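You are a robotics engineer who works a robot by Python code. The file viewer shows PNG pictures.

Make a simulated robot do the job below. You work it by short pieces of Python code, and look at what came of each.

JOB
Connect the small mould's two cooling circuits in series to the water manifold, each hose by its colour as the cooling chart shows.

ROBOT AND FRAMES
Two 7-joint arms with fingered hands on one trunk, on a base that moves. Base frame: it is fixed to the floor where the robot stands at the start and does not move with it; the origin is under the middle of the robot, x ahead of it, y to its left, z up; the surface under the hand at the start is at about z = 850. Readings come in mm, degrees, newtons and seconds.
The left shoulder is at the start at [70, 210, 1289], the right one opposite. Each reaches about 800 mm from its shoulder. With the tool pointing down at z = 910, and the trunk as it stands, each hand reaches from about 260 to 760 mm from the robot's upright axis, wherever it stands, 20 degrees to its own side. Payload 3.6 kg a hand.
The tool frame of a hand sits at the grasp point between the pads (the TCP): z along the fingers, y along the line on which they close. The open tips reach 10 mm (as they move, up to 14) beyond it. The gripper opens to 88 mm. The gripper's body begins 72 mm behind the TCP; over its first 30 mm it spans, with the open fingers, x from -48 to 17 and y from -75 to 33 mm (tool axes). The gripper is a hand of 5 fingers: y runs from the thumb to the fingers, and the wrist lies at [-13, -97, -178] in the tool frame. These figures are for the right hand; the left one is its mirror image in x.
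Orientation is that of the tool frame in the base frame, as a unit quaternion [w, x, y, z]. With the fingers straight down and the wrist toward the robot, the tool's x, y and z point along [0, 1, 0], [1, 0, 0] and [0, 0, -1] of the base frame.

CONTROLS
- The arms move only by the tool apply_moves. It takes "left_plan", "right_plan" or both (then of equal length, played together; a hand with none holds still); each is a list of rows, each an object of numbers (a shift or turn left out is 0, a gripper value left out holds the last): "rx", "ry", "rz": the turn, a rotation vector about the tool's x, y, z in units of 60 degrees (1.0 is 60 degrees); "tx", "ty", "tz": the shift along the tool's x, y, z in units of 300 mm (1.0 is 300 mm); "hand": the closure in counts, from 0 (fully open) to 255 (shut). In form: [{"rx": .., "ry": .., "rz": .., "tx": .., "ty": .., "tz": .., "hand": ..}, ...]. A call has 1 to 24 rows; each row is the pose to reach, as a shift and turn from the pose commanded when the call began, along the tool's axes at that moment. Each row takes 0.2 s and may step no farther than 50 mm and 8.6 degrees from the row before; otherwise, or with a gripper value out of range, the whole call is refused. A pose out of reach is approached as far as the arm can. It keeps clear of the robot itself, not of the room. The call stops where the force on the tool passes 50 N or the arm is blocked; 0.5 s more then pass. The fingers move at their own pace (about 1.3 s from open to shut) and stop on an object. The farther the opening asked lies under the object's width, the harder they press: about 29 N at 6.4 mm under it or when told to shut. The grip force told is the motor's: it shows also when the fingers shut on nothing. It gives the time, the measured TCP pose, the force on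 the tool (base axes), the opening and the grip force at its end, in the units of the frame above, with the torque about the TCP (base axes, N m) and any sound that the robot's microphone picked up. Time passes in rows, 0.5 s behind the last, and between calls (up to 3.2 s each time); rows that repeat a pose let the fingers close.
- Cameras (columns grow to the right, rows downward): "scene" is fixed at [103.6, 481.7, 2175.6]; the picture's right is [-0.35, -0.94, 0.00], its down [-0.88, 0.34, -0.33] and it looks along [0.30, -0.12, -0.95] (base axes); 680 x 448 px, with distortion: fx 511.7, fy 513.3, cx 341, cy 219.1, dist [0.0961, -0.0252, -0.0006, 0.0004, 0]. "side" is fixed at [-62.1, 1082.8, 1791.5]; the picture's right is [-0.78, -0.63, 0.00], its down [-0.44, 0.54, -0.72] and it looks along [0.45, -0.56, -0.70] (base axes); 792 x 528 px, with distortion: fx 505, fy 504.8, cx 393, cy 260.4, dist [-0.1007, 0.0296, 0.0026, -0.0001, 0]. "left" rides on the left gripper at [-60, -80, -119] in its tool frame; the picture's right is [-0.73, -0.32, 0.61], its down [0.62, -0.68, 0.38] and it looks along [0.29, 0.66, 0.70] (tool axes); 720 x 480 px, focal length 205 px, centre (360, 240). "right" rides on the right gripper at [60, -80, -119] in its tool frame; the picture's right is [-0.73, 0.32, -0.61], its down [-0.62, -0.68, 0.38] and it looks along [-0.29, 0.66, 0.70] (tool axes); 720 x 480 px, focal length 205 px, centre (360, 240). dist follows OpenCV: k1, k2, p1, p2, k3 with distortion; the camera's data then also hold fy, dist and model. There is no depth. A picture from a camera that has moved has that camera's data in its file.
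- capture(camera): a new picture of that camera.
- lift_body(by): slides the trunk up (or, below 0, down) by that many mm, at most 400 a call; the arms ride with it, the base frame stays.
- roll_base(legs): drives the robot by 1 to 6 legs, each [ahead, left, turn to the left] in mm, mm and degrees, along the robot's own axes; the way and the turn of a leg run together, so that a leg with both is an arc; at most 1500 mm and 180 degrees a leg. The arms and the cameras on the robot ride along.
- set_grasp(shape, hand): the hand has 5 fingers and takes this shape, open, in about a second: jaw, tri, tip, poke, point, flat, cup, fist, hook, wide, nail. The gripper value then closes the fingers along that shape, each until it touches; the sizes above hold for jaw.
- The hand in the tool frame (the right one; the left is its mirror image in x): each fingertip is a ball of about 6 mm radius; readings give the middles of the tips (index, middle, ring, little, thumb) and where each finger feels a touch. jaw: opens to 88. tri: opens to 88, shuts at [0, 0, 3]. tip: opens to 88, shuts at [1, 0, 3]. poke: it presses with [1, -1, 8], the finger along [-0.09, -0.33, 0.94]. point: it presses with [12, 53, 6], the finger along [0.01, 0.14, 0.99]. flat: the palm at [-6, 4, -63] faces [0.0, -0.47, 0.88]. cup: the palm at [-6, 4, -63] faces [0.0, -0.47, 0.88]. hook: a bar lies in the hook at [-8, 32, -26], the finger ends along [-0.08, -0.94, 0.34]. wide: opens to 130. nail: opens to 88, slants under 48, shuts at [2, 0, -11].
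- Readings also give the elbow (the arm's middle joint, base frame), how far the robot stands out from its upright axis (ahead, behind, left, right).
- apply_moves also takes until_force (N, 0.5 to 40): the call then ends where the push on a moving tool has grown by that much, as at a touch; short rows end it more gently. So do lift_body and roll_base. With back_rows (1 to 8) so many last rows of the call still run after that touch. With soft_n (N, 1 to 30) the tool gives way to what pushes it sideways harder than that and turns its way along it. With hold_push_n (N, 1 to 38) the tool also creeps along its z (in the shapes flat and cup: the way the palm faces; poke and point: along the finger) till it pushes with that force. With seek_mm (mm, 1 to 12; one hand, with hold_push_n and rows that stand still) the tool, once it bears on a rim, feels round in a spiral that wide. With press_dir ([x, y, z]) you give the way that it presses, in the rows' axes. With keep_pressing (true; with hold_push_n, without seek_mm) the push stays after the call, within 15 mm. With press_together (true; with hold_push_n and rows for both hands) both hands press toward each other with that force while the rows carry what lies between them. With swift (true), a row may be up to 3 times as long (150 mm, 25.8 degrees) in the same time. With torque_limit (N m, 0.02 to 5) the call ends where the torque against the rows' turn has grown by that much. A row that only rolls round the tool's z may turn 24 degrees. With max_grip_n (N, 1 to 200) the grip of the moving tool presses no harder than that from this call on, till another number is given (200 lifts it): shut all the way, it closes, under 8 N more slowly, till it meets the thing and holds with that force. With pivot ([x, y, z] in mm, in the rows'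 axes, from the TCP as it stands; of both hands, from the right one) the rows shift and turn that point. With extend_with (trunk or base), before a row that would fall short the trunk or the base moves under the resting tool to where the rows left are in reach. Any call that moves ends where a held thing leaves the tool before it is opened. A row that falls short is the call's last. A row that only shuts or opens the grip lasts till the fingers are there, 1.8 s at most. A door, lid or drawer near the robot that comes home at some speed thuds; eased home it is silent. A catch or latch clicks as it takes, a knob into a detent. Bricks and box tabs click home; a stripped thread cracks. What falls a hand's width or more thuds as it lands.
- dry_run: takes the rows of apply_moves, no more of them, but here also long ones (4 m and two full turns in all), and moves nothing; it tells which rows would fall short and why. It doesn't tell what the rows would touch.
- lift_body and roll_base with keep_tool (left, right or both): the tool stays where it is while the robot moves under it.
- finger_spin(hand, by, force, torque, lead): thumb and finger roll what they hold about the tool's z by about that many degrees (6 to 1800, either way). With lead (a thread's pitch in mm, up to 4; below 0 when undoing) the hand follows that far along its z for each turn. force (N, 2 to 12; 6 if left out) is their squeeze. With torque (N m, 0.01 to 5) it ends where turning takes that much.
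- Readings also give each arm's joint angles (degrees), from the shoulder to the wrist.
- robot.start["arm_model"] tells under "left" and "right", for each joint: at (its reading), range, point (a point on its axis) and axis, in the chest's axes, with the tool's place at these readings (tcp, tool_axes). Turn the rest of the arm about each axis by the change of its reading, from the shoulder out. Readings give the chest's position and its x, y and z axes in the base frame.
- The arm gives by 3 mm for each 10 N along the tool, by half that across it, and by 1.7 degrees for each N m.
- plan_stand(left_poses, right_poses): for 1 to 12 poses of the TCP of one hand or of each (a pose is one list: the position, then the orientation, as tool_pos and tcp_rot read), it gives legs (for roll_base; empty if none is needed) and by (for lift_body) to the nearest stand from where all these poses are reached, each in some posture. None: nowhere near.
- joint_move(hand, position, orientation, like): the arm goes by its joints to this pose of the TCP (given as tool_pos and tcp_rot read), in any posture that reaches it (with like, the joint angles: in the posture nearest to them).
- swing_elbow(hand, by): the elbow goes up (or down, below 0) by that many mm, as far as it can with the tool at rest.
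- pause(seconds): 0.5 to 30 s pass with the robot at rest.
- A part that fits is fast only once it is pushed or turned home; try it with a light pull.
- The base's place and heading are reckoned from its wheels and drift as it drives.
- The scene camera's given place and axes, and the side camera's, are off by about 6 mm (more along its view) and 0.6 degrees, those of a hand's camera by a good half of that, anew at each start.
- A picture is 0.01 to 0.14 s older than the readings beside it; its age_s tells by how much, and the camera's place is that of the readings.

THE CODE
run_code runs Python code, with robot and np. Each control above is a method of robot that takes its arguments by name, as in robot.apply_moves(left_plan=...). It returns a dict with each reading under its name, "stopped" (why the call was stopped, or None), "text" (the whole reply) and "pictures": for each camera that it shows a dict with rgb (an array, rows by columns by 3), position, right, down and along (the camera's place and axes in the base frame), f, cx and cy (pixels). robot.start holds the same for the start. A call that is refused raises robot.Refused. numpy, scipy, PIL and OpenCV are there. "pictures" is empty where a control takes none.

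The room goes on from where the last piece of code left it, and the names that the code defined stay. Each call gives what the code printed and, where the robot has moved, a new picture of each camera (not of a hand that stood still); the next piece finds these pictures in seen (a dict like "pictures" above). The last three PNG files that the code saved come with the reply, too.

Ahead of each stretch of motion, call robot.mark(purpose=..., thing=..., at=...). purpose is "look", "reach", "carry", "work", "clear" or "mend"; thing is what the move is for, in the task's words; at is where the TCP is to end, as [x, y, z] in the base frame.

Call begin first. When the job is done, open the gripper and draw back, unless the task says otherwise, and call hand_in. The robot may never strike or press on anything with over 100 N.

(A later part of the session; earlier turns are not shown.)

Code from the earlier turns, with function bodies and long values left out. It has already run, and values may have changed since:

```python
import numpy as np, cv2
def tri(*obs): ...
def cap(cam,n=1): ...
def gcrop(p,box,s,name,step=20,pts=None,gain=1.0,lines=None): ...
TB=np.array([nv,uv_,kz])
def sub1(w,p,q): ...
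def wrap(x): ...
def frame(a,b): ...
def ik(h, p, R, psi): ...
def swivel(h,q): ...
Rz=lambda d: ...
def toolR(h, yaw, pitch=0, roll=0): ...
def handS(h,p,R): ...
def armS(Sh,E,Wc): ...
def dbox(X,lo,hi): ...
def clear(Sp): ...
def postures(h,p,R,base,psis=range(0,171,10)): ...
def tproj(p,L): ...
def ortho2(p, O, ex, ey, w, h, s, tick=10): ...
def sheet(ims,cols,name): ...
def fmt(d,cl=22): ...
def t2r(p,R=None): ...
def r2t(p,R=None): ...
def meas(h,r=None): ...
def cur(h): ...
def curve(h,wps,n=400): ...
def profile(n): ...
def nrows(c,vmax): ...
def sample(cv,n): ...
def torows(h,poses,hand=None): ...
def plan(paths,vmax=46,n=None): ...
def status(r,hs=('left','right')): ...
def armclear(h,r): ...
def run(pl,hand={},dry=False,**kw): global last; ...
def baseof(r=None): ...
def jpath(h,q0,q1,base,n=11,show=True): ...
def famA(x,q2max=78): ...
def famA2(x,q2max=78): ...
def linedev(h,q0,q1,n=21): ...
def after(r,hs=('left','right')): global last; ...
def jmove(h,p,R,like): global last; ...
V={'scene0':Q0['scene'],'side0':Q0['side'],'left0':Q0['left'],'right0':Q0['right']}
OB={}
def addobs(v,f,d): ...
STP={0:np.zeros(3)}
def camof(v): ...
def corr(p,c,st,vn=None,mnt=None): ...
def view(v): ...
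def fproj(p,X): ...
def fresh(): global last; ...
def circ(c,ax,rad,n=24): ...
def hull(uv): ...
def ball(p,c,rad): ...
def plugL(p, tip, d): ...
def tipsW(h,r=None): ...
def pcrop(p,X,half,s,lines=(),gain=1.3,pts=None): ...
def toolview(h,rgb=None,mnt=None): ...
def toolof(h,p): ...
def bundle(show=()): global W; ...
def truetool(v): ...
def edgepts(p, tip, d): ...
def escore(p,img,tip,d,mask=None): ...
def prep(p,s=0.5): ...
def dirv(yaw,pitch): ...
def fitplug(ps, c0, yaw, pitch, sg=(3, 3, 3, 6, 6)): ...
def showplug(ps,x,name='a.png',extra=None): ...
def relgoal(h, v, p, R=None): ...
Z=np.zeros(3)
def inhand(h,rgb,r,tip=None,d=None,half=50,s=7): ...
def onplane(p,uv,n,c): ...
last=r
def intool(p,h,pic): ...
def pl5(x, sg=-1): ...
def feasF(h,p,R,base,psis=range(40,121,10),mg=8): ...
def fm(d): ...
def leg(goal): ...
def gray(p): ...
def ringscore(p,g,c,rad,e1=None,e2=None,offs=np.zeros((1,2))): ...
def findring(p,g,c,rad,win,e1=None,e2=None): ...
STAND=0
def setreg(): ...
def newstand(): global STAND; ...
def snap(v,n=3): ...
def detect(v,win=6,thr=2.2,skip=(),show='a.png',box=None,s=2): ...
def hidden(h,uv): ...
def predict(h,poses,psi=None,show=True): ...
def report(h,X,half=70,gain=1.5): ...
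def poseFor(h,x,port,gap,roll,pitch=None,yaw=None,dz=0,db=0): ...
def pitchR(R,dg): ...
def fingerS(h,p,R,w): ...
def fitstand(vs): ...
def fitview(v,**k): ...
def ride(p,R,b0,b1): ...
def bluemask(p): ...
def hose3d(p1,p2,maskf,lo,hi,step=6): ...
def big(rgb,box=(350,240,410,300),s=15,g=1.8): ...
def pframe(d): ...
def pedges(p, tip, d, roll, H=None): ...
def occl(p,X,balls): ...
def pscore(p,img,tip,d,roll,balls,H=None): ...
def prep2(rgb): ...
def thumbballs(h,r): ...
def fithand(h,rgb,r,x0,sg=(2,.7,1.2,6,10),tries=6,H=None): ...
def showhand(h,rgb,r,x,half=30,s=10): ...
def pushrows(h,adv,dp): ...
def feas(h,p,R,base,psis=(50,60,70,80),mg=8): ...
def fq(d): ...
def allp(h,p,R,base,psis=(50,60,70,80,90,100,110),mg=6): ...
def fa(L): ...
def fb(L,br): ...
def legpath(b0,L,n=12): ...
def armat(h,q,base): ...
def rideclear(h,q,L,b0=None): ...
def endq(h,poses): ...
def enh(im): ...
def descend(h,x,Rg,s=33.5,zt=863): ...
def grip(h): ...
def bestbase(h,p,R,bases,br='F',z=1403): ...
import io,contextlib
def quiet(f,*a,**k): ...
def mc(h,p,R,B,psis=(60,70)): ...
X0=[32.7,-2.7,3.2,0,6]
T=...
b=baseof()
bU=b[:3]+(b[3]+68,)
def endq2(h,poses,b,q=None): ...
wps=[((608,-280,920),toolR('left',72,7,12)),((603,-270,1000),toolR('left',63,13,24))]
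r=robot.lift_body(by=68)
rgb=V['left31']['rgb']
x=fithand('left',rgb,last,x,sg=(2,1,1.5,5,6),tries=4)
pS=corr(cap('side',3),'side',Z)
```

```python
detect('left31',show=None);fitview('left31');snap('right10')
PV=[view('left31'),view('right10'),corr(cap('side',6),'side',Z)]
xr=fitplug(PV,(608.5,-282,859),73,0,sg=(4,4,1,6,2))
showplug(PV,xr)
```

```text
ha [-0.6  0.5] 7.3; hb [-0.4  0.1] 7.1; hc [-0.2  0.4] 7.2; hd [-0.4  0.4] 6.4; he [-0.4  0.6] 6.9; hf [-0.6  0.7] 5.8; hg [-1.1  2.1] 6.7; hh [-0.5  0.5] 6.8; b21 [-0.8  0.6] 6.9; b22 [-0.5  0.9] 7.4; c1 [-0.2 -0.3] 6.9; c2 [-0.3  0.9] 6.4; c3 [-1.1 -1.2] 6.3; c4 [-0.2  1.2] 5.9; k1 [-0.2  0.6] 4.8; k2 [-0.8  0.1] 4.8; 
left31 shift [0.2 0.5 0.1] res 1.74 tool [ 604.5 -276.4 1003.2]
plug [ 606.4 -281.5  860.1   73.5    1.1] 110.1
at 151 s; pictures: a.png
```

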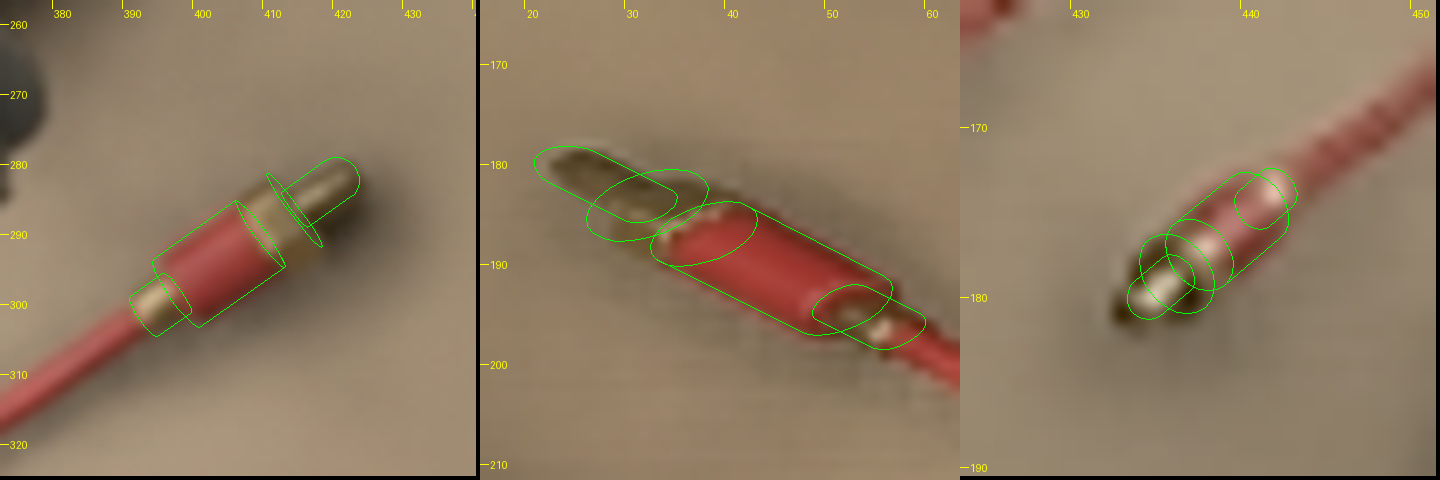

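```python
Rg=toolR('left',72.5,2,4);cG=np.array([607,-281.8,859.0])-1.5*dirv(73.5,0)
pG=cG-Rg@np.array([0,-1.2,2.5]);print(pG,clear(handS('left',pG,Rg)))
robot.mark(purpose='mend',thing='red hose plug, slipped from the fingers',at=[float(v) for v in t2r(pG)])
r=robot.lift_body(by=-68);after(r,['left'])
pl=plan({'left':[(pG+[0,0,40],toolR('left',72.5,3,7)),(pG+[0,0,17],Rg)]},vmax=24)
r=run(pl,hand={'left':183})
snap('left32');rgb=V['left32']['rgb']
pm,Rm=r2t(*meas('left',r));c_=Rm.T@(cG-pm);print(c_)
x=fithand('left',rgb,last,[33.5-c_[0],c_[1],c_[2],0,2],sg=(3,3,.6,6,4),tries=4)
showhand('left',rgb,last,x,s=12).save('a.png')
```

```text
[ 605.2 -282.9  861.4] {'sign': np.float64(499.97508590677546), 'mould': np.float64(674.1410259465954), 'man': np.float64(447.0849735559124), 'wall': np.float64(12.935063063532539)}
t 152.2 stopped None trunk [193.0, -83.4, 1335.2] base [186.4, -78.5, -14.3]
left T [ 605.1 -276.1  936.1] F [ 0.3 -0.4  0.4] w 0.1 g 13.8 q [85.1, 22.3, -122.2, 80.0, -68.4, 69.8, 66.6] sw 65 clr {'sign': 241, 'mould': 531, 'man': 384, 'wall': 51}
   stops so far : 1
left rows 6 off [-0.7 -0.6 -0.9] 0.29
t 153.9 stopped None trunk [192.8, -83.5, 1335.4] base [186.4, -78.5, -14.3]
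left T [ 604.5 -283.6  877.5] F [-0.4 -0.4 -0.3] w 27.0 g 0.1 q [72.2, 17.3, -116.8, 56.9, -59.5, 75.6, 48.0] sw 69 clr {'sign': 235, 'mould': 520, 'man': 353, 'wall': 13}
   left joints allow a turn about the tool's z of : [190.0, -90.0]
   stops so far : 1
[-0.3 -0.6 18.6]
   [34.7, -0.9, 18.6, -0.0, 2.6] 3 515.4 tip [-34.6  -0.9  20.1]
   [34.6, -0.8, 18.8, 0.2, 2.9] 3 514.0 tip [-34.5  -0.6  20.6]
   [34.5, -1.2, 18.7, 0.9, 3.2] 57 503.3 tip [-34.5  -0.6  20.6]
at 154 s; pictures: scene, right, left, side, a.png
```

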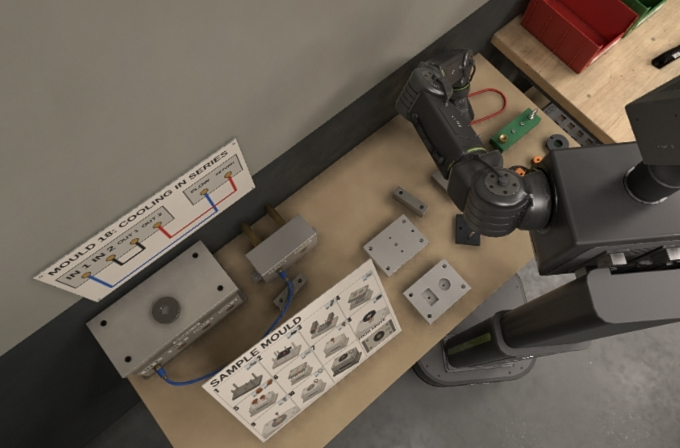

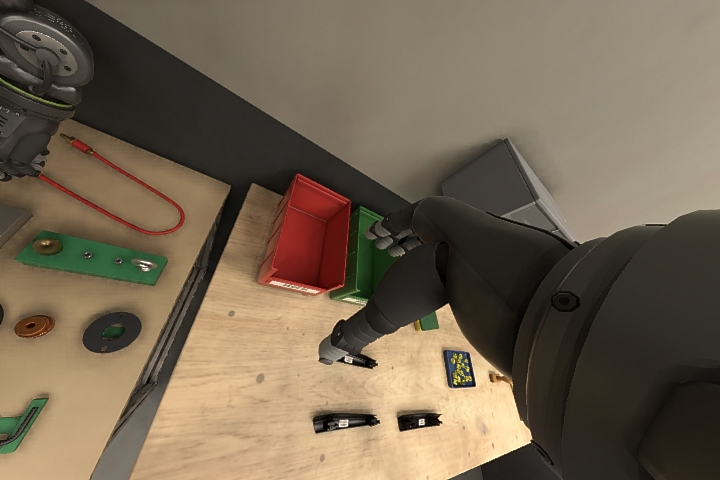

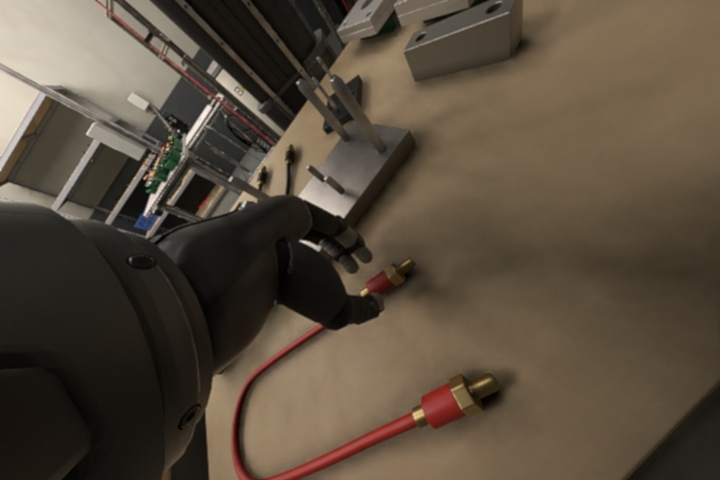

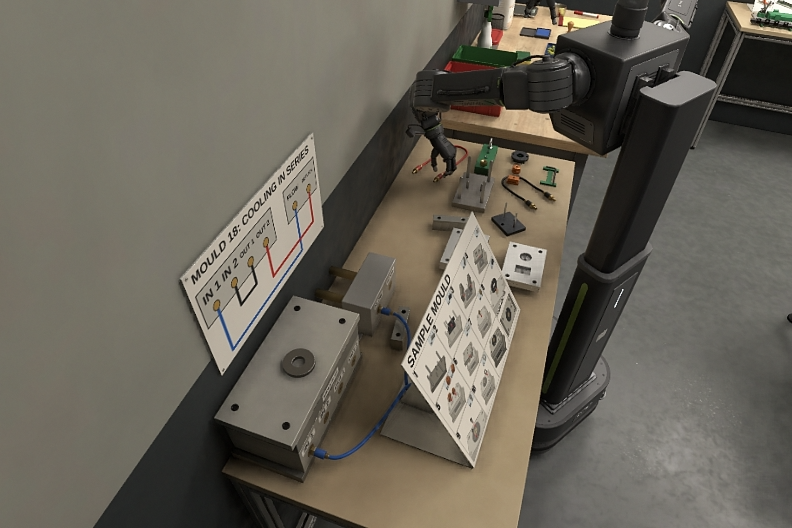

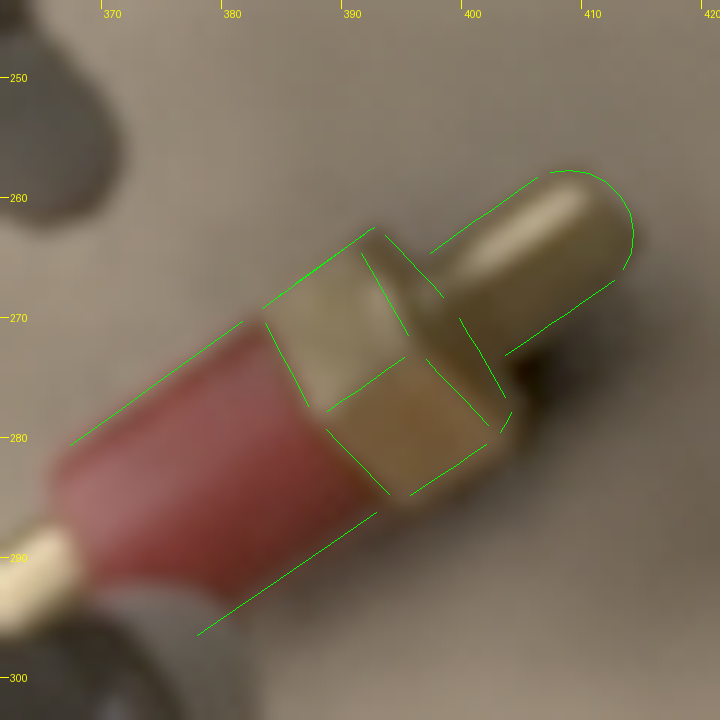

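```python
def descend(h,x,Rg,s=33.5,zt=862,hand=193):
    pm,Rm=r2t(*meas(h,last));pc,Rc=cur(h);tip,d=pl5(x,-1 if h=='left' else 1);dw=Rm@d;c=pm+Rm@tip-s*dw
    print('plug',c,'yaw',round(np.degrees(np.arctan2(dw[1],dw[0])),1),'pitch',round(np.degrees(np.arcsin(dw[2])),1))
    g=c-Rg@np.array([0,-1.0,2.5])+(pc-pm)*[.5,.5,0];g[2]=zt+(pc-pm)[2]*.5
    P=plan({h:[(np.r_[g[:2],max(g[2]+3,min(pc[2]-1,g[2]+12))],Rg),(g+[0,0,2],Rg)]},vmax=14)[h]+[(g+[0,0,-1.0*k],Rg) for k in range(6)]
    return run({h:P},hand={h:hand},until_force=2.5)
def centre(h,r):
    f=np.array(r[h+'_fingertips']);t=r.get(h+'_touch')
    if not t or any(t[i] is None for i in(0,1,4)): print('touch',t);return None
    t=np.array([t[i] for i in(0,1,4)]);f=f[[0,1,4]];w=np.array([.25,.25,.5])
    print('mid of tips',w@f,'mid of touches',w@t);return (w@f+w@t)/2
r=descend('left',x,Rg)
print(r['left_fingertips'])
pm,_=r2t(*meas('left',r));p1,R1=cur('left');p1=p1+[0,0,-1.2]
r=run({'left':[(p1,R1)]},hand={'left':255},max_grip_n=7)
print(r['left_fingertips']);cm=centre('left',r)
snap('left33');rgb=V['left33']['rgb']
x=fithand('left',rgb,last,[33.3,cm[1] if cm is not None else -1.5,2.5,0,2],sg=(2,.4,2,5,6),tries=4)
showhand('left',rgb,last,x,s=12).save('a.png')
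```

```text
plug [ 607.1 -282.4  859. ] yaw 72.6 pitch -0.5
left rows 8 off [ 0.3 -1.9  3.5] 0.22
t 155.7 stopped stopped in row 6 (left hand): the force on the tool changed by as much as was asked; the commanded pose now lies on the row's line, as far along as the tool got trunk [192.8, -83.5, 1335.4] base [186.4, -78.5, -14.3]
left T [ 606.6 -283.8  861. ] F [-0.  -0.4 -0.3] w 22.9 g 0.0 q [69.9, 15.5, -116.6, 52.2, -59.6, 75.6, 45.6] sw 69 clr {'sign': 233, 'mould': 521, 'man': 349, 'wall': 12}
   left_touch : [None, [10.9, 15.1, 9.8], None, None, None]
   left joints allow a turn about the tool's z of : [190.0, -90.0]
   stops so far : 1
   stopped in row 6 (left hand) : the force on the tool changed by as much as was asked; the commanded pose now lies on the row's line, as far along as the tool got
[[-7.9, 16.1, 3.0], [7.0, 16.4, 3.1], [20.8, -6.1, -46.8], [31.3, -6.8, -51.8], [0.0, -18.7, 1.7]]
left rows 1 off [-0.9  0.7  1.8] 0.0
t 156.5 stopped None trunk [192.7, -82.4, 1335.1] base [186.3, -78.5, -14.3]
left T [ 605.6 -283.1  861.6] F [-0.2  0.6  1.9] w 16.1 g 7.4 q [69.8, 15.5, -116.6, 52.2, -59.6, 75.6, 45.5] sw 69 clr {'sign': 234, 'mould': 521, 'man': 349, 'wall': 12}
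   left_touch : [[-5.2, 11.3, 8.4], None, None, None, [-0.6, -11.9, 3.8]]
   left joints allow a turn about the tool's z of : [190.0, -90.0]
   stops so far : 1
[[-7.3, 11.4, 3.0], [7.8, 12.5, 3.1], [20.8, -6.1, -46.8], [31.3, -6.8, -51.8], [-0.3, -17.1, 1.7]]
touch [[-5.2, 11.3, 8.4], None, None, None, [-0.6, -11.9, 3.8]]
   [33.9, -1.9, 3.5, -3.9, 0.7] 6 514.2 tip [-33.8  -4.3   3.9]
   [33.9, -2.0, 3.4, -3.8, 0.9] 6 514.1 tip [-33.9  -4.3   3.9]
   [33.8, -2.1, 4.8, -3.0, -0.5] 59 473.8 tip [-33.7  -3.8   4.5]
at 157 s; pictures: scene, left, side, a.png
```

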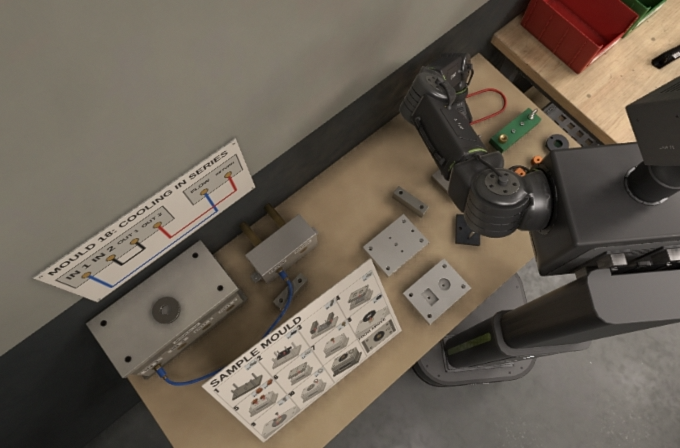

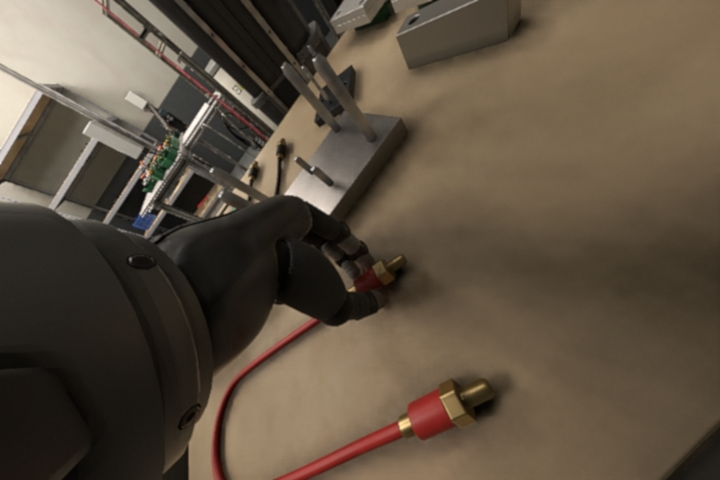

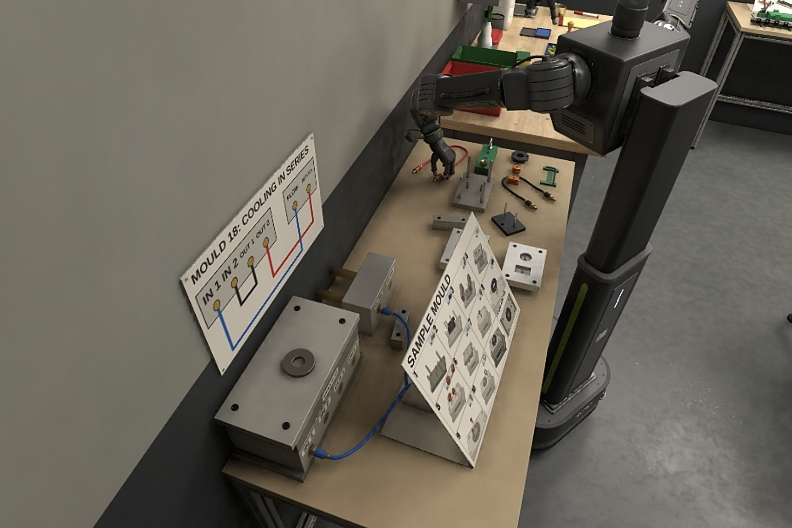

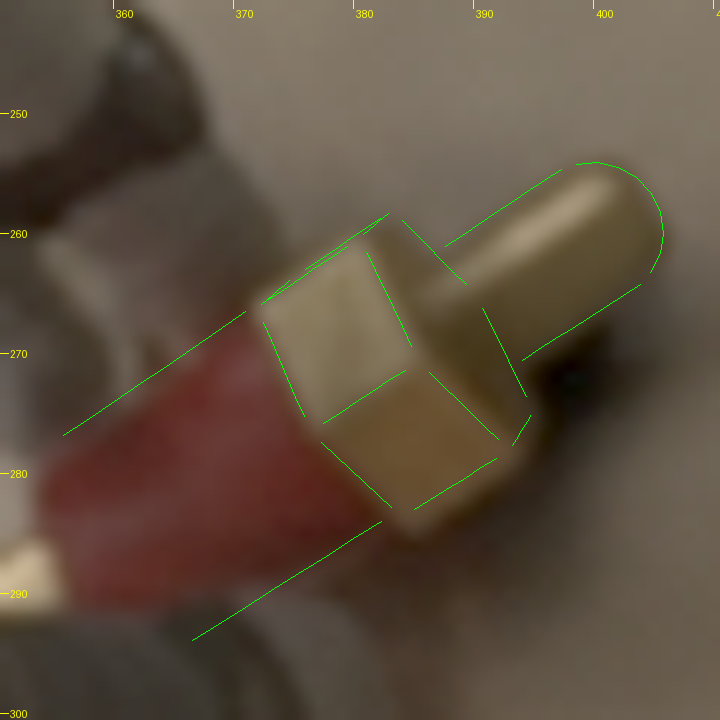

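```python
p1,R1=cur('left')
r=run({'left':[(p1+[0,0,.3],R1),(p1+[0,0,.5],R1)]},hand={'left':255},max_grip_n=8)
print(r['left_fingertips']);cm=centre('left',r)
snap('left34');rgb=V['left34']['rgb']
x=fithand('left',rgb,last,[33.8,cm[1] if cm is not None else -2,3,-2,1],sg=(2,.4,2,5,6),tries=4)
showhand('left',rgb,last,x,s=12).save('a.png')
```

```text
left rows 2 off [-0.6  1.3  1.1] 0.0
t 157.4 stopped None trunk [194.2, -82.7, 1336.7] base [186.4, -78.4, -14.3]
left T [ 606.  -282.5  861.4] F [-0.4  0.   0.8] w 13.7 g 7.6 q [69.8, 15.5, -116.6, 52.1, -59.6, 75.6, 45.5] sw 69 clr {'sign': 233, 'mould': 521, 'man': 348, 'wall': 12}
   left_touch : [[-7.0, 6.6, 2.2], [8.3, 6.6, 2.5], None, None, [-0.2, -9.8, 3.0]]
   left joints allow a turn about the tool's z of : [190.0, -90.0]
   stops so far : 1
[[-7.3, 11.4, 3.0], [7.9, 11.6, 2.9], [21.1, -5.9, -51.6], [30.4, -6.6, -57.4], [-0.5, -14.6, 1.9]]
mid of tips [-0.1 -1.5  2.4] mid of touches [ 0.2 -1.6  2.7]
   [34.4, -1.6, 0.9, -3.1, -1.1] 12 478.5 tip [-34.4  -3.5   0.3]
   [34.5, -1.6, 0.9, -3.1, -1.1] 12 478.5 tip [-34.4  -3.5   0.3]
   [34.4, -1.4, 1.2, -3.3, -1.3] 12 476.8 tip [-34.3  -3.4   0.4]
at 157 s; pictures: scene, side, a.png
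```

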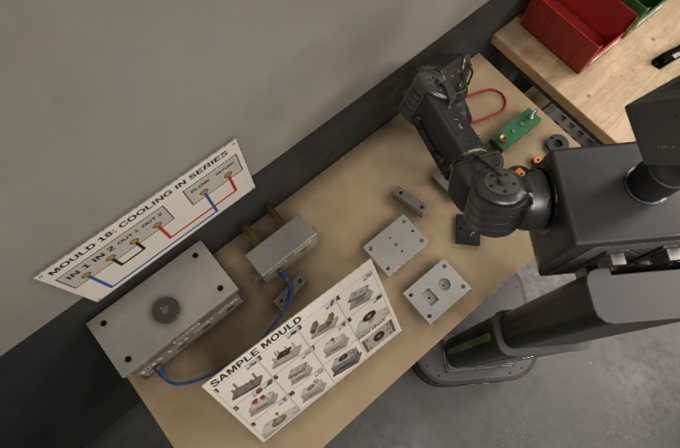

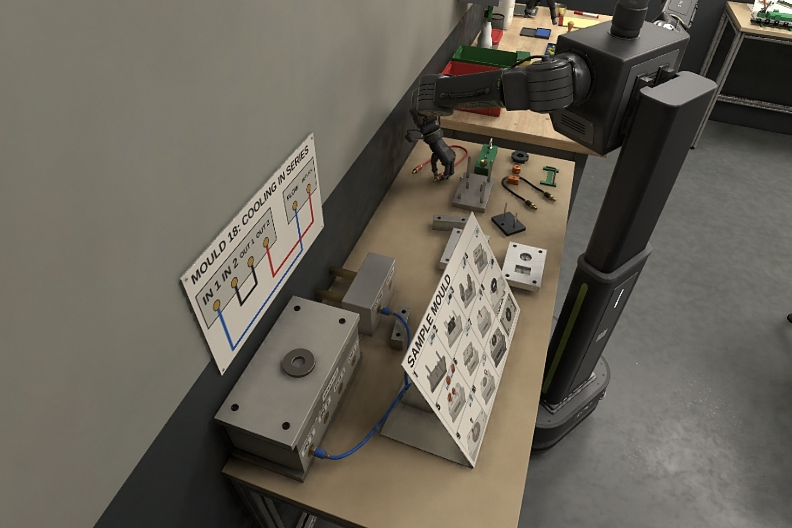

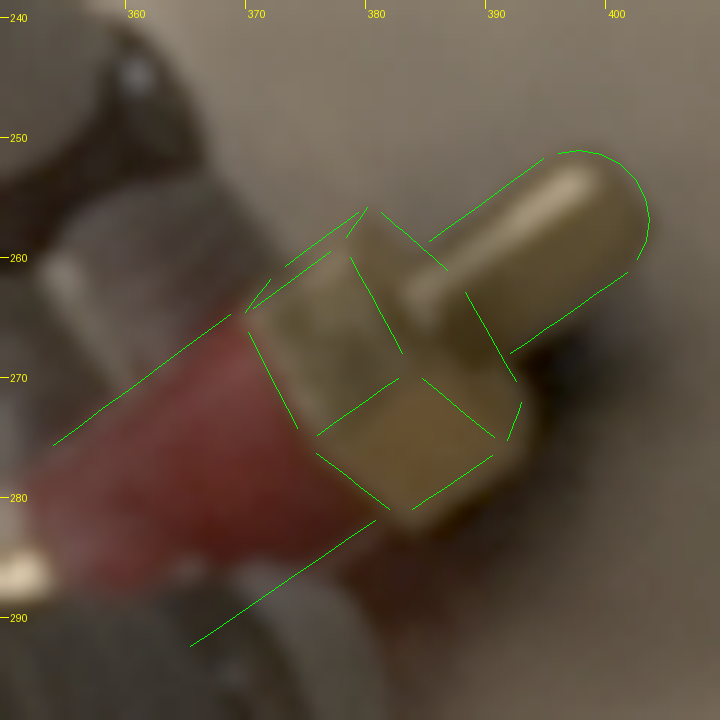

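```python
robot.mark(purpose='carry',thing='red hose plug to OUT 2',at=[float(v) for v in t2r((547,489,902))])
wps=[((606,-282,885),toolR('left',72,5,6)),((606,-279,930),toolR('left',70,12,12)),((603,-270,1000),toolR('left',63,20,22))]
r=run(plan({'left':wps},vmax=28),max_grip_n=10)
cm=centre('left',r)
if r['stopped'] is None:
    r=robot.lift_body(by=68);after(r);cm=centre('left',r)
snap('left35');rgb=V['left35']['rgb']
x=fithand('left',rgb,last,x,sg=(2,.6,1.5,5,6),tries=4)
pS=corr(cap('side',3),'side',Z)
sheet([showhand('left',rgb,last,x,s=10),gcrop(pS,(380,70,530,220),4,None,gain=1.5),gcrop(cap('right',2),(0,40,300,340),2,None,gain=1.2)],3,'a.png')
```

```text
left rows 8 off [ 1.7  2.1 -0.1] 0.52
t 159.5 stopped None trunk [192.7, -83.6, 1334.7] base [186.4, -78.4, -14.3]
left T [ 604.7 -267.9  999.9] F [-0.2 -1.1 -0.4] w 12.3 g 10.3 q [97.6, 18.3, -128.3, 90.5, -69.8, 74.3, 79.0] sw 58 clr {'sign': 249, 'mould': 552, 'man': 436, 'wall': 55}
   left_touch : [[-6.3, 7.2, 2.3], [7.0, 7.0, 2.1], None, None, [0.2, -9.9, 2.6]]
   left joints allow a turn about the tool's z of : [40.0, -80.0]
   stops so far : 1
mid of tips [-0.1 -1.   2.5] mid of touches [ 0.3 -1.4  2.4]
t 161.0 stopped None trunk [193.4, -81.7, 1404.9] base [186.4, -78.5, -14.3]
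left T [ 603.6 -269.5 1067.7] F [0.3 0.8 0. ] w 12.3 g 9.8 q [97.4, 18.0, -128.8, 90.3, -69.7, 73.9, 78.9] sw 57 clr {'sign': 306, 'mould': 596, 'man': 478, 'wall': 56}
right T [ 406.2 -673.1 1328.4] F [-0.5 -0.1  0.7] w 87.6 g 0.1 q [122.9, 71.8, -109.3, 111.0, 86.7, -64.5, 28.6] sw 89 clr {'sign': 673, 'mould': 997, 'man': 853, 'wall': 301}
   left_touch : [[-8.1, 7.5, 1.6], [7.0, 7.2, 2.0], None, None, [-0.6, -8.6, 3.3]]
   stops so far : 1
mid of tips [-0.8 -1.1  2.4] mid of touches [-0.6 -0.6  2.5]
   [34.3, -1.8, 1.6, -0.6, 1.2] 15 590.9 tip [-34.3  -2.2   2.3]
   [34.4, -1.9, 1.4, -0.6, 1.1] 14 590.7 tip [-34.4  -2.3   2.1]
   [34.3, -1.6, 2.0, -1.0, 0.6] 15 589.7 tip [-34.3  -2.1   2.4]
at 161 s; pictures: scene, right, left, side, a.png
```

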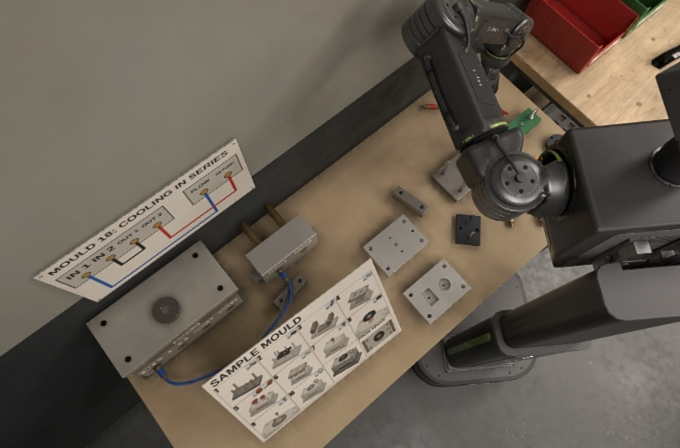

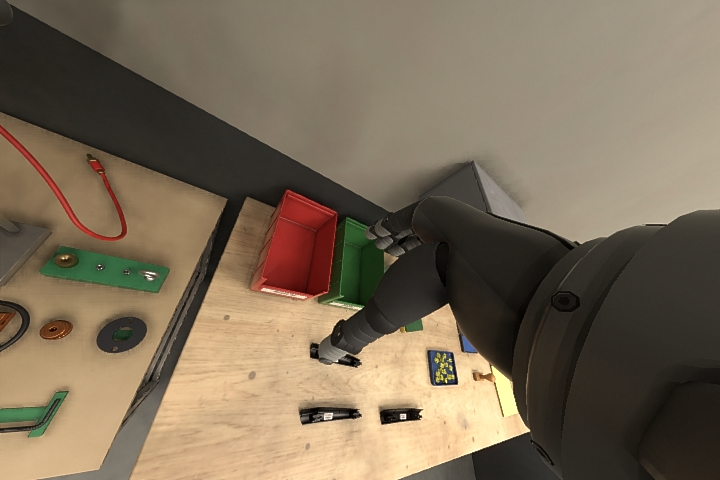

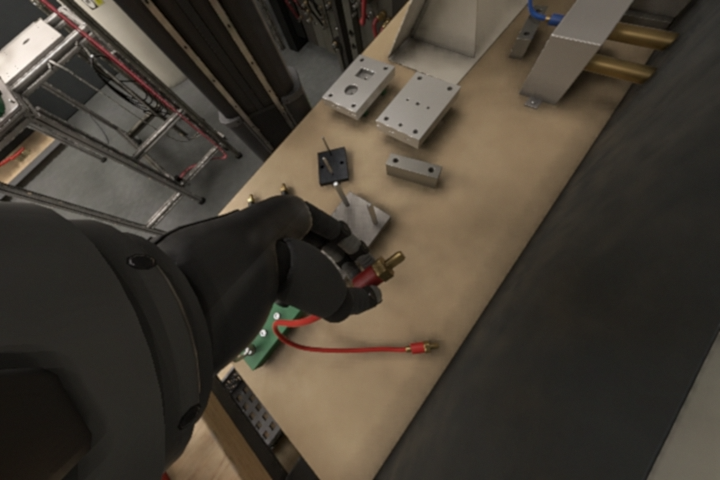

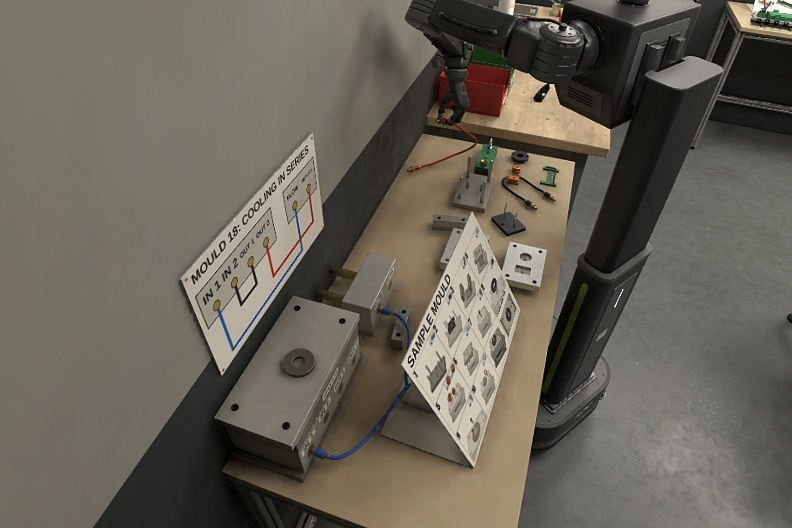

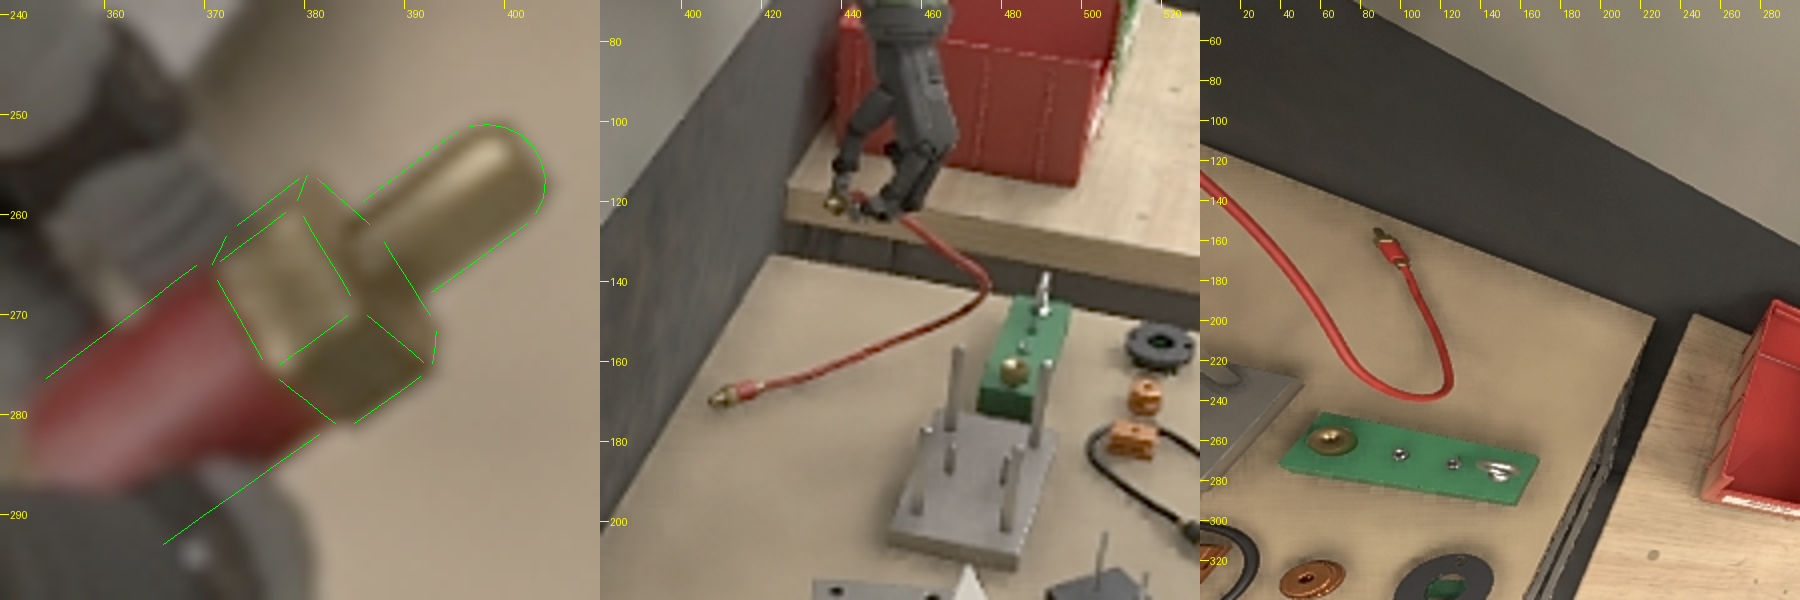

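```python
print(tri((pS,(476,141)),(corr(cap('right',1),'right',STP[STAND]),(113,238)))[0]@TB.T)
B2=(170,335,-24);L=leg(B2)
rideclear('left',np.array(last['left_joint angles']),L);rideclear('right',np.array(last['right_joint angles']),L)
r=robot.roll_base(legs=[L]);newstand();after(r);print(baseof());cm=centre('left',r)
snap('left36');snap('right11');detect('left36',win=8,show='a.png');detect('right11',win=8,show='b.png')
```

```text
[ 524.6 -419.4  929.8]
left {'sign': 152, 'mould': 162, 'man': 112, 'wall': 40} end [ 640.5  283.  1070.1] a range [148. 172.]
right {'sign': 368, 'mould': 650, 'man': 522, 'wall': 191} end [ 515.9 -150.1 1332.6] a range [148. 172.]
t 164.3 stopped None trunk [52.5, 369.7, 1404.4] base [48.5, 367.8, -3.7]
left T [ 642.7  290.9 1070.1] F [-0.5  0.3 -1.1] w 12.3 g 9.3 q [97.5, 18.1, -128.7, 90.4, -69.7, 73.9, 78.9] sw 57 clr {'sign': 154, 'mould': 155, 'man': 112, 'wall': 42}
right T [ 523.8 -144.3 1330.6] F [-0.2 -0.3  0. ] w 87.6 g 0.0 q [122.9, 71.7, -109.2, 111.0, 86.8, -64.7, 28.6] sw 89 clr {'sign': 363, 'mould': 644, 'man': 516, 'wall': 183}
   left_touch : [[-7.4, 6.7, 1.7], [6.9, 7.2, 1.2], None, None, [-0.6, -8.8, 3.1]]
   stops so far : 1
(np.float64(168.89077139260152), np.float64(337.7541925640572), np.float64(-23.451194332021103), np.float64(1404.4))
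mid of tips [-0.2 -1.2  2.8] mid of touches [-0.4 -0.9  2.3]
bar1 [ 0.7 -0.3] 3.6; c4 [ 0.4 -0. ] 9.4; hole_fl [ 1.  -1.1] 6.4; hole_br [ 2.2 -0.9] 5.1; hole_fr [ 1.9 -0.9] 6.0; 
ha [-0.5 -2.4] 6.2; hb [-0.6 -2.6] 9.4; hc [-0.4 -2.9] 6.5; hd [-0.3 -2.7] 8.4; he [-0.3 -2.7] 6.6; hf [-0.4 -2.8] 8.5; hg [ 0.1 -1.8] 6.9; hh [-0.5 -2.4] 6.4; b21 [-0.9 -2.1] 7.3; b22 [-0.7 -2.3] 8.1; c1 [-1.  -3.4] 9.2; k1 [-0.3 -2.9] 5.7; k2 [-0.  -2.9] 6.3;
at 164 s; pictures: scene, right, left, side, a.png, b.png
```

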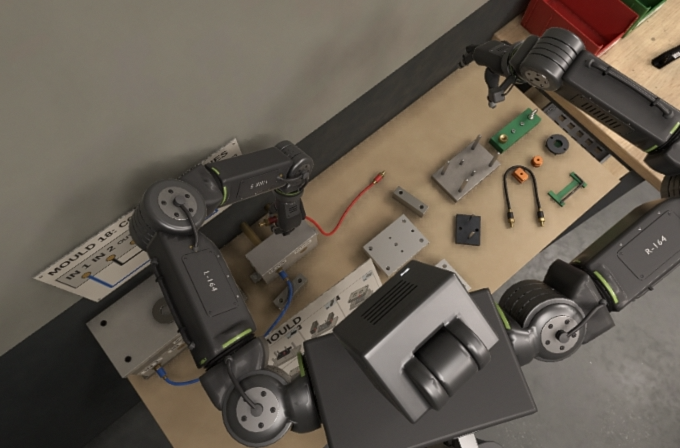

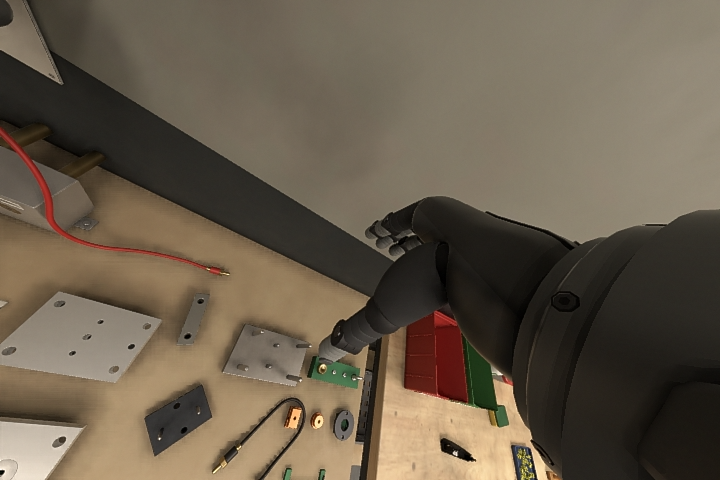

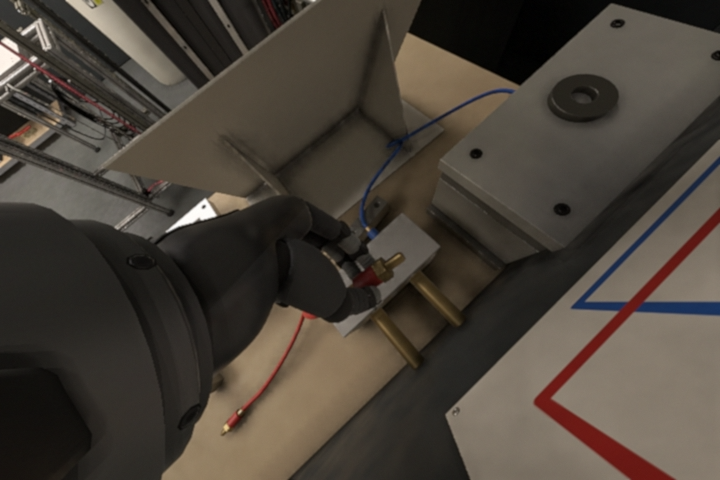

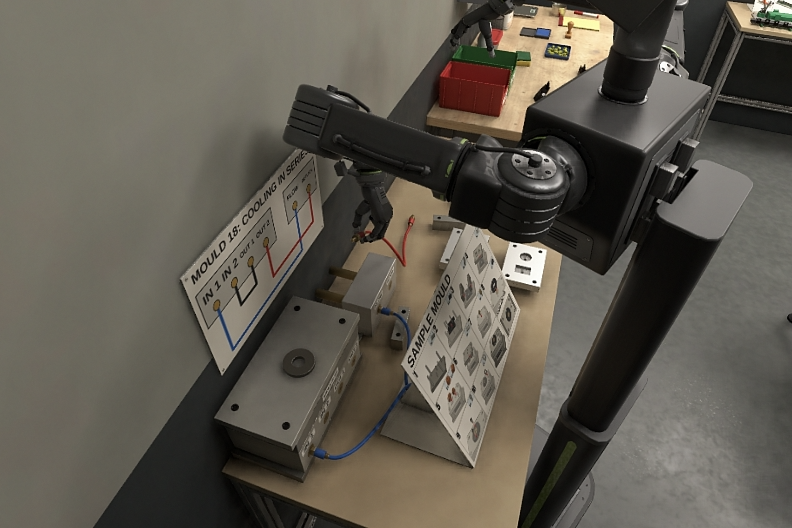

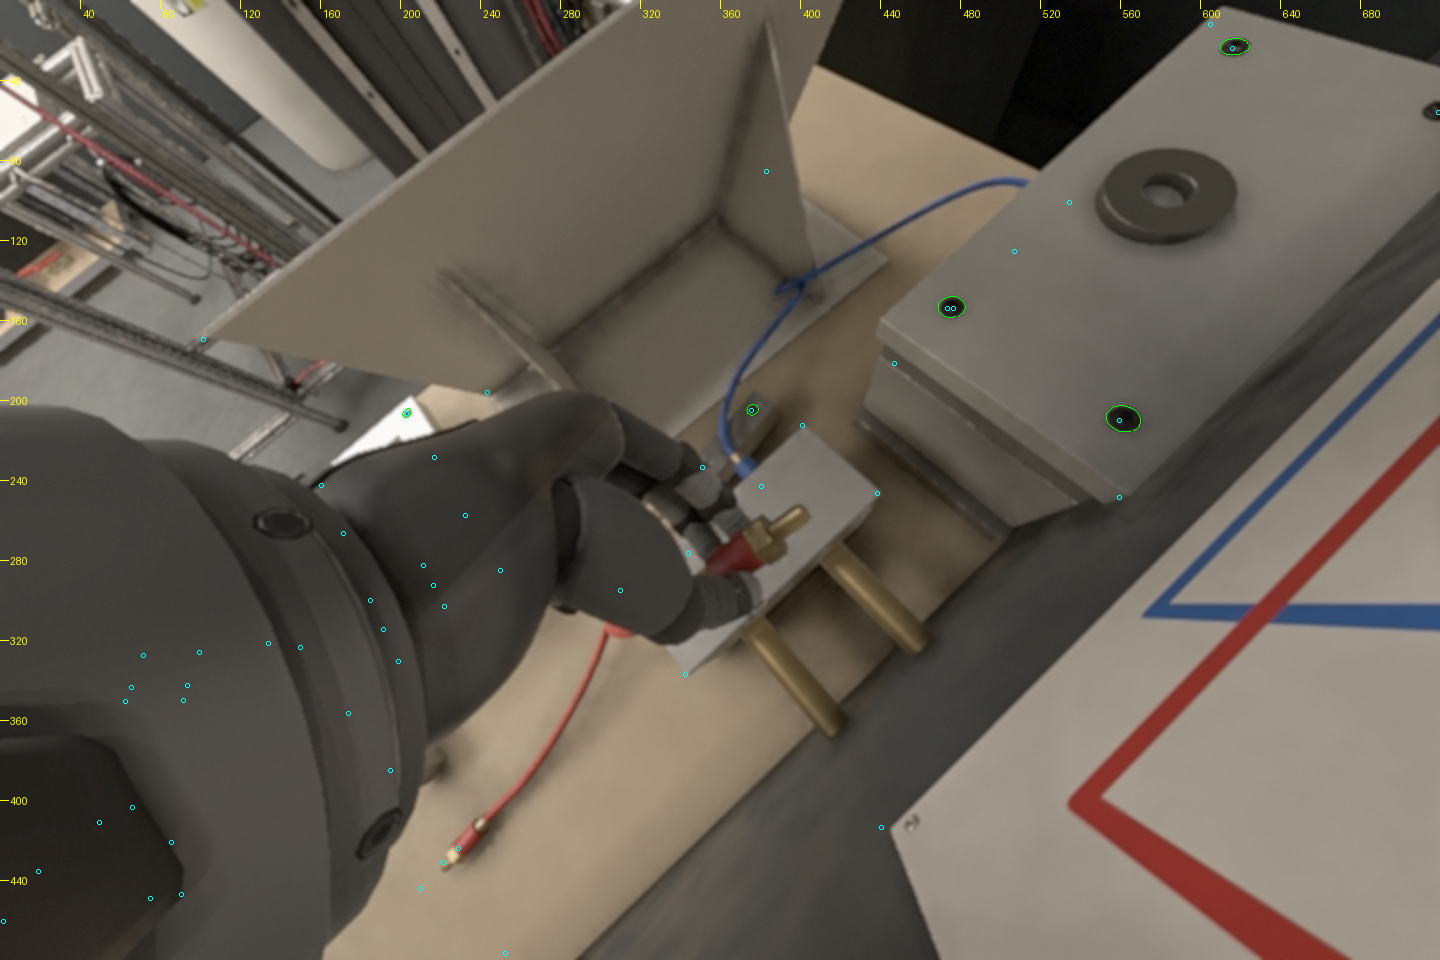

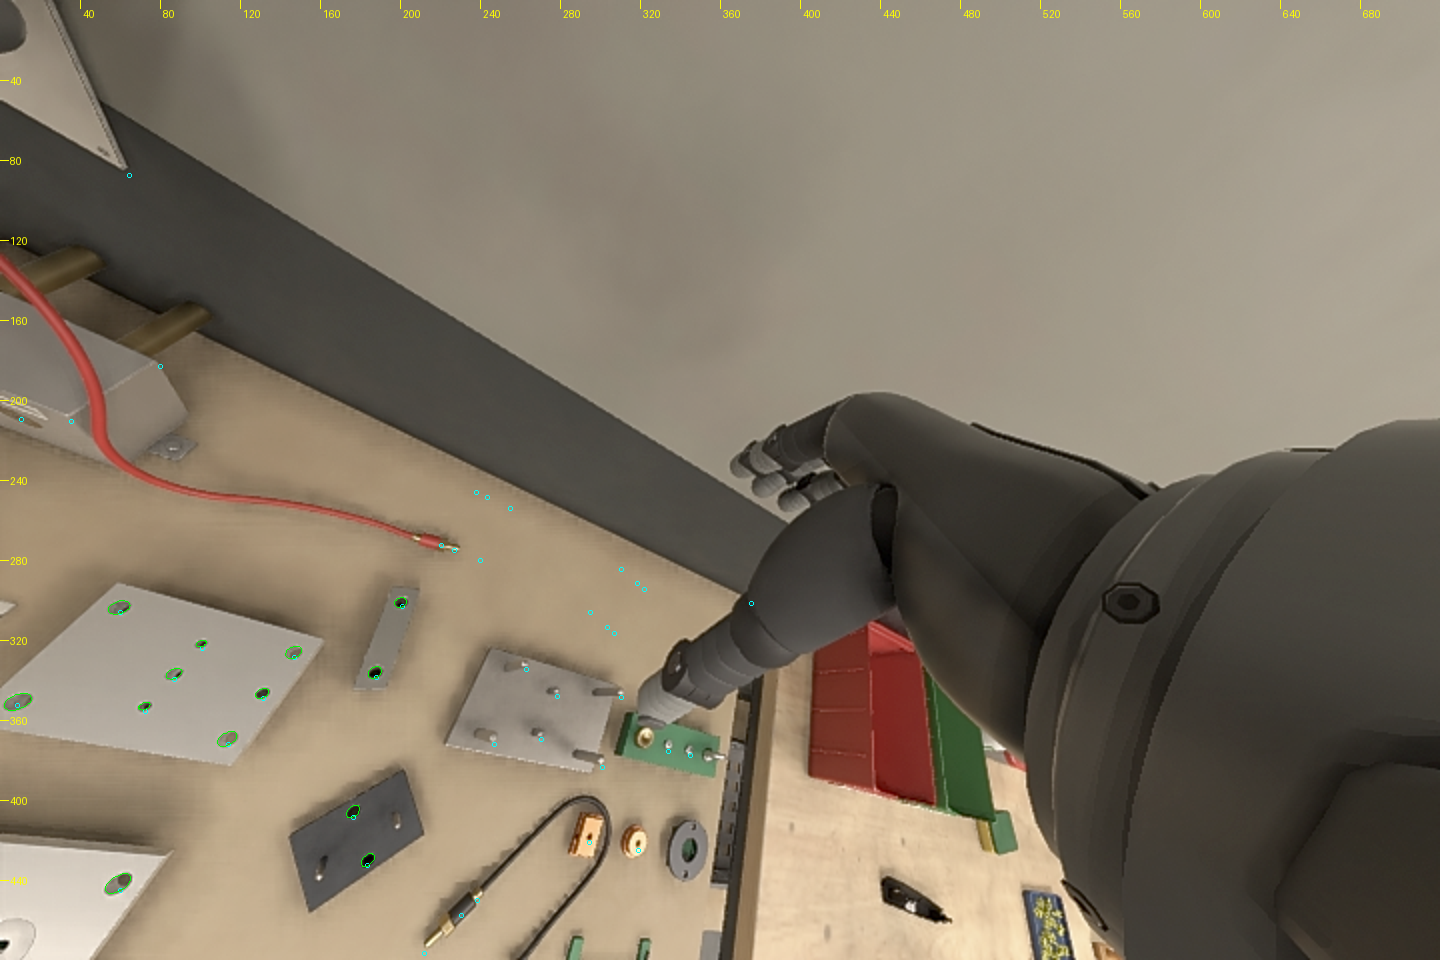

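```python
for k in('c1','c4','hg'):
    OB[k].pop('left36',None);OB[k].pop('right11',None)
fitstand(['left36','right11']);print(baseof())
x=fithand('left',V['left36']['rgb'],last,x,sg=(2,.5,1.5,5,6),tries=4);xh=x.copy()
pA,RA=poseFor('left',xh,'OUT2',16,22,pitch=7,dz=3);print(pA)
wps=[((575,350,1050),toolR('left',60,16,24)),((538,420,1000),toolR('left',38,11,24)),((532,472,940),toolR('left',14,8,23)),(pA,RA)]
pl=plan({'left':wps},vmax=38)
predict('left',pl['left'])
```

```text
stand 6 [-7.02, 5.27, -0.42] cost 1.7 [('left36', array([ 640.6,  287.4, 1069.6])), ('right11', array([ 520.2, -145.9, 1330.2]))]
(np.float64(167.26171952542097), np.float64(336.72015142027004), np.float64(-23.629607405392175), np.float64(1404.4))
   [33.7, -2.0, 1.9, -0.3, 2.6] 14 634.8 tip [-33.6  -2.2   3.4]
   [33.6, -1.8, 2.1, -0.3, 2.6] 14 634.5 tip [-33.6  -2.    3.7]
   [33.7, -2.0, 2.3, -1.0, 1.0] 58 628.3 tip [-33.7  -2.5   2.9]
yaw -1.3 pitch 7 plug dir [0.997, -0.0, 0.074]
[535.4 489.9 902. ]
0 [ 629.8  297.5 1068. ] 57 [  98.3   19.5 -129.7   94.5  -71.4   72.3   79.2] 9 arm 51 {'sign': 139, 'mould': 147, 'man': 110, 'wall': 58}
1 [ 608.   315.8 1063. ] 53 [ 101.8   20.2 -134.9  103.3  -73.5   66.2   80.6] 12 arm 52 {'sign': 114, 'mould': 127, 'man': 105, 'wall': 86}
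2 [ 583.4  339.5 1054.5] 49 [ 104.9   20.7 -140.4  112.9  -79.    59.4   82.7] 7 arm 53 {'sign': 87, 'mould': 104, 'man': 97, 'wall': 110}
3 [ 567.8  360.6 1044.7] 53 [ 102.2   25.9 -139.6  119.2  -89.    60.9   83.6] 7 arm 49 {'sign': 69, 'mould': 83, 'man': 88, 'wall': 124}
4 [ 555.5  379.7 1032.8] 53 [ 100.9   28.5 -142.   123.5  -96.3   60.    82.3] 5 arm 48 {'sign': 55, 'mould': 65, 'man': 80, 'wall': 133}
5 [ 545.7  397.6 1019.4] 57 [  96.4   34.1 -140.9  126.5 -105.    63.3   79. ] 6 arm 49 {'sign': 47, 'mould': 52, 'man': 74, 'wall': 140}
6 [ 539.4  414.  1005.5] 61 [  91.1   40.1 -138.9  128.2 -112.9   66.8   73.3] 8 arm 55 {'sign': 40, 'mould': 45, 'man': 71, 'wall': 143}
7 [536.5 429.  991.6] 61 [  88.2   43.6 -139.8  128.6 -118.6   67.2   67.3] 7 arm 61 {'sign': 38, 'mould': 41, 'man': 72, 'wall': 144}
8 [534.4 443.2 977. ] 61 [  84.7   47.  -139.7  128.2 -124.    67.8   60.4] 7 arm 68 {'sign': 32, 'mould': 40, 'man': 76, 'wall': 144}
9 [532.9 456.3 962.1] 61 [  80.7   50.4 -138.7  127.2 -129.1   68.2   52.9] 8 arm 66 {'sign': 29, 'mould': 41, 'man': 82, 'wall': 144}
10 [532.1 467.6 947. ] 57 [  79.8   50.9 -141.6  125.6 -133.1   65.6   47.6] 5 arm 56 {'sign': 23, 'mould': 42, 'man': 85, 'wall': 144}
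11 [532.2 476.6 932. ] 57 [  75.3   53.4 -139.2  123.5 -137.1   65.6   39.9] 8 arm 45 {'sign': 16, 'mould': 42, 'man': 89, 'wall': 144}
12 [533.4 484.1 917. ] 53 [  74.4   52.7 -141.3  121.  -140.2   63.2   35.3] 6 arm 38 {'sign': 13, 'mould': 43, 'man': 94, 'wall': 144}
13 [534.7 488.2 907. ] 53 [  71.3   53.8 -139.3  119.1 -142.3   63.    30.2] 8 arm 35 {'sign': 13, 'mould': 33, 'man': 95, 'wall': 143}
14 [535.4 489.9 902. ] 53 [  69.8   54.2 -138.2  118.1 -143.3   62.8   27.7] 9 arm 33 {'sign': 14, 'mould': 28, 'man': 95, 'wall': 143}
at 164 s; pictures: none, as the robot has not moved
```

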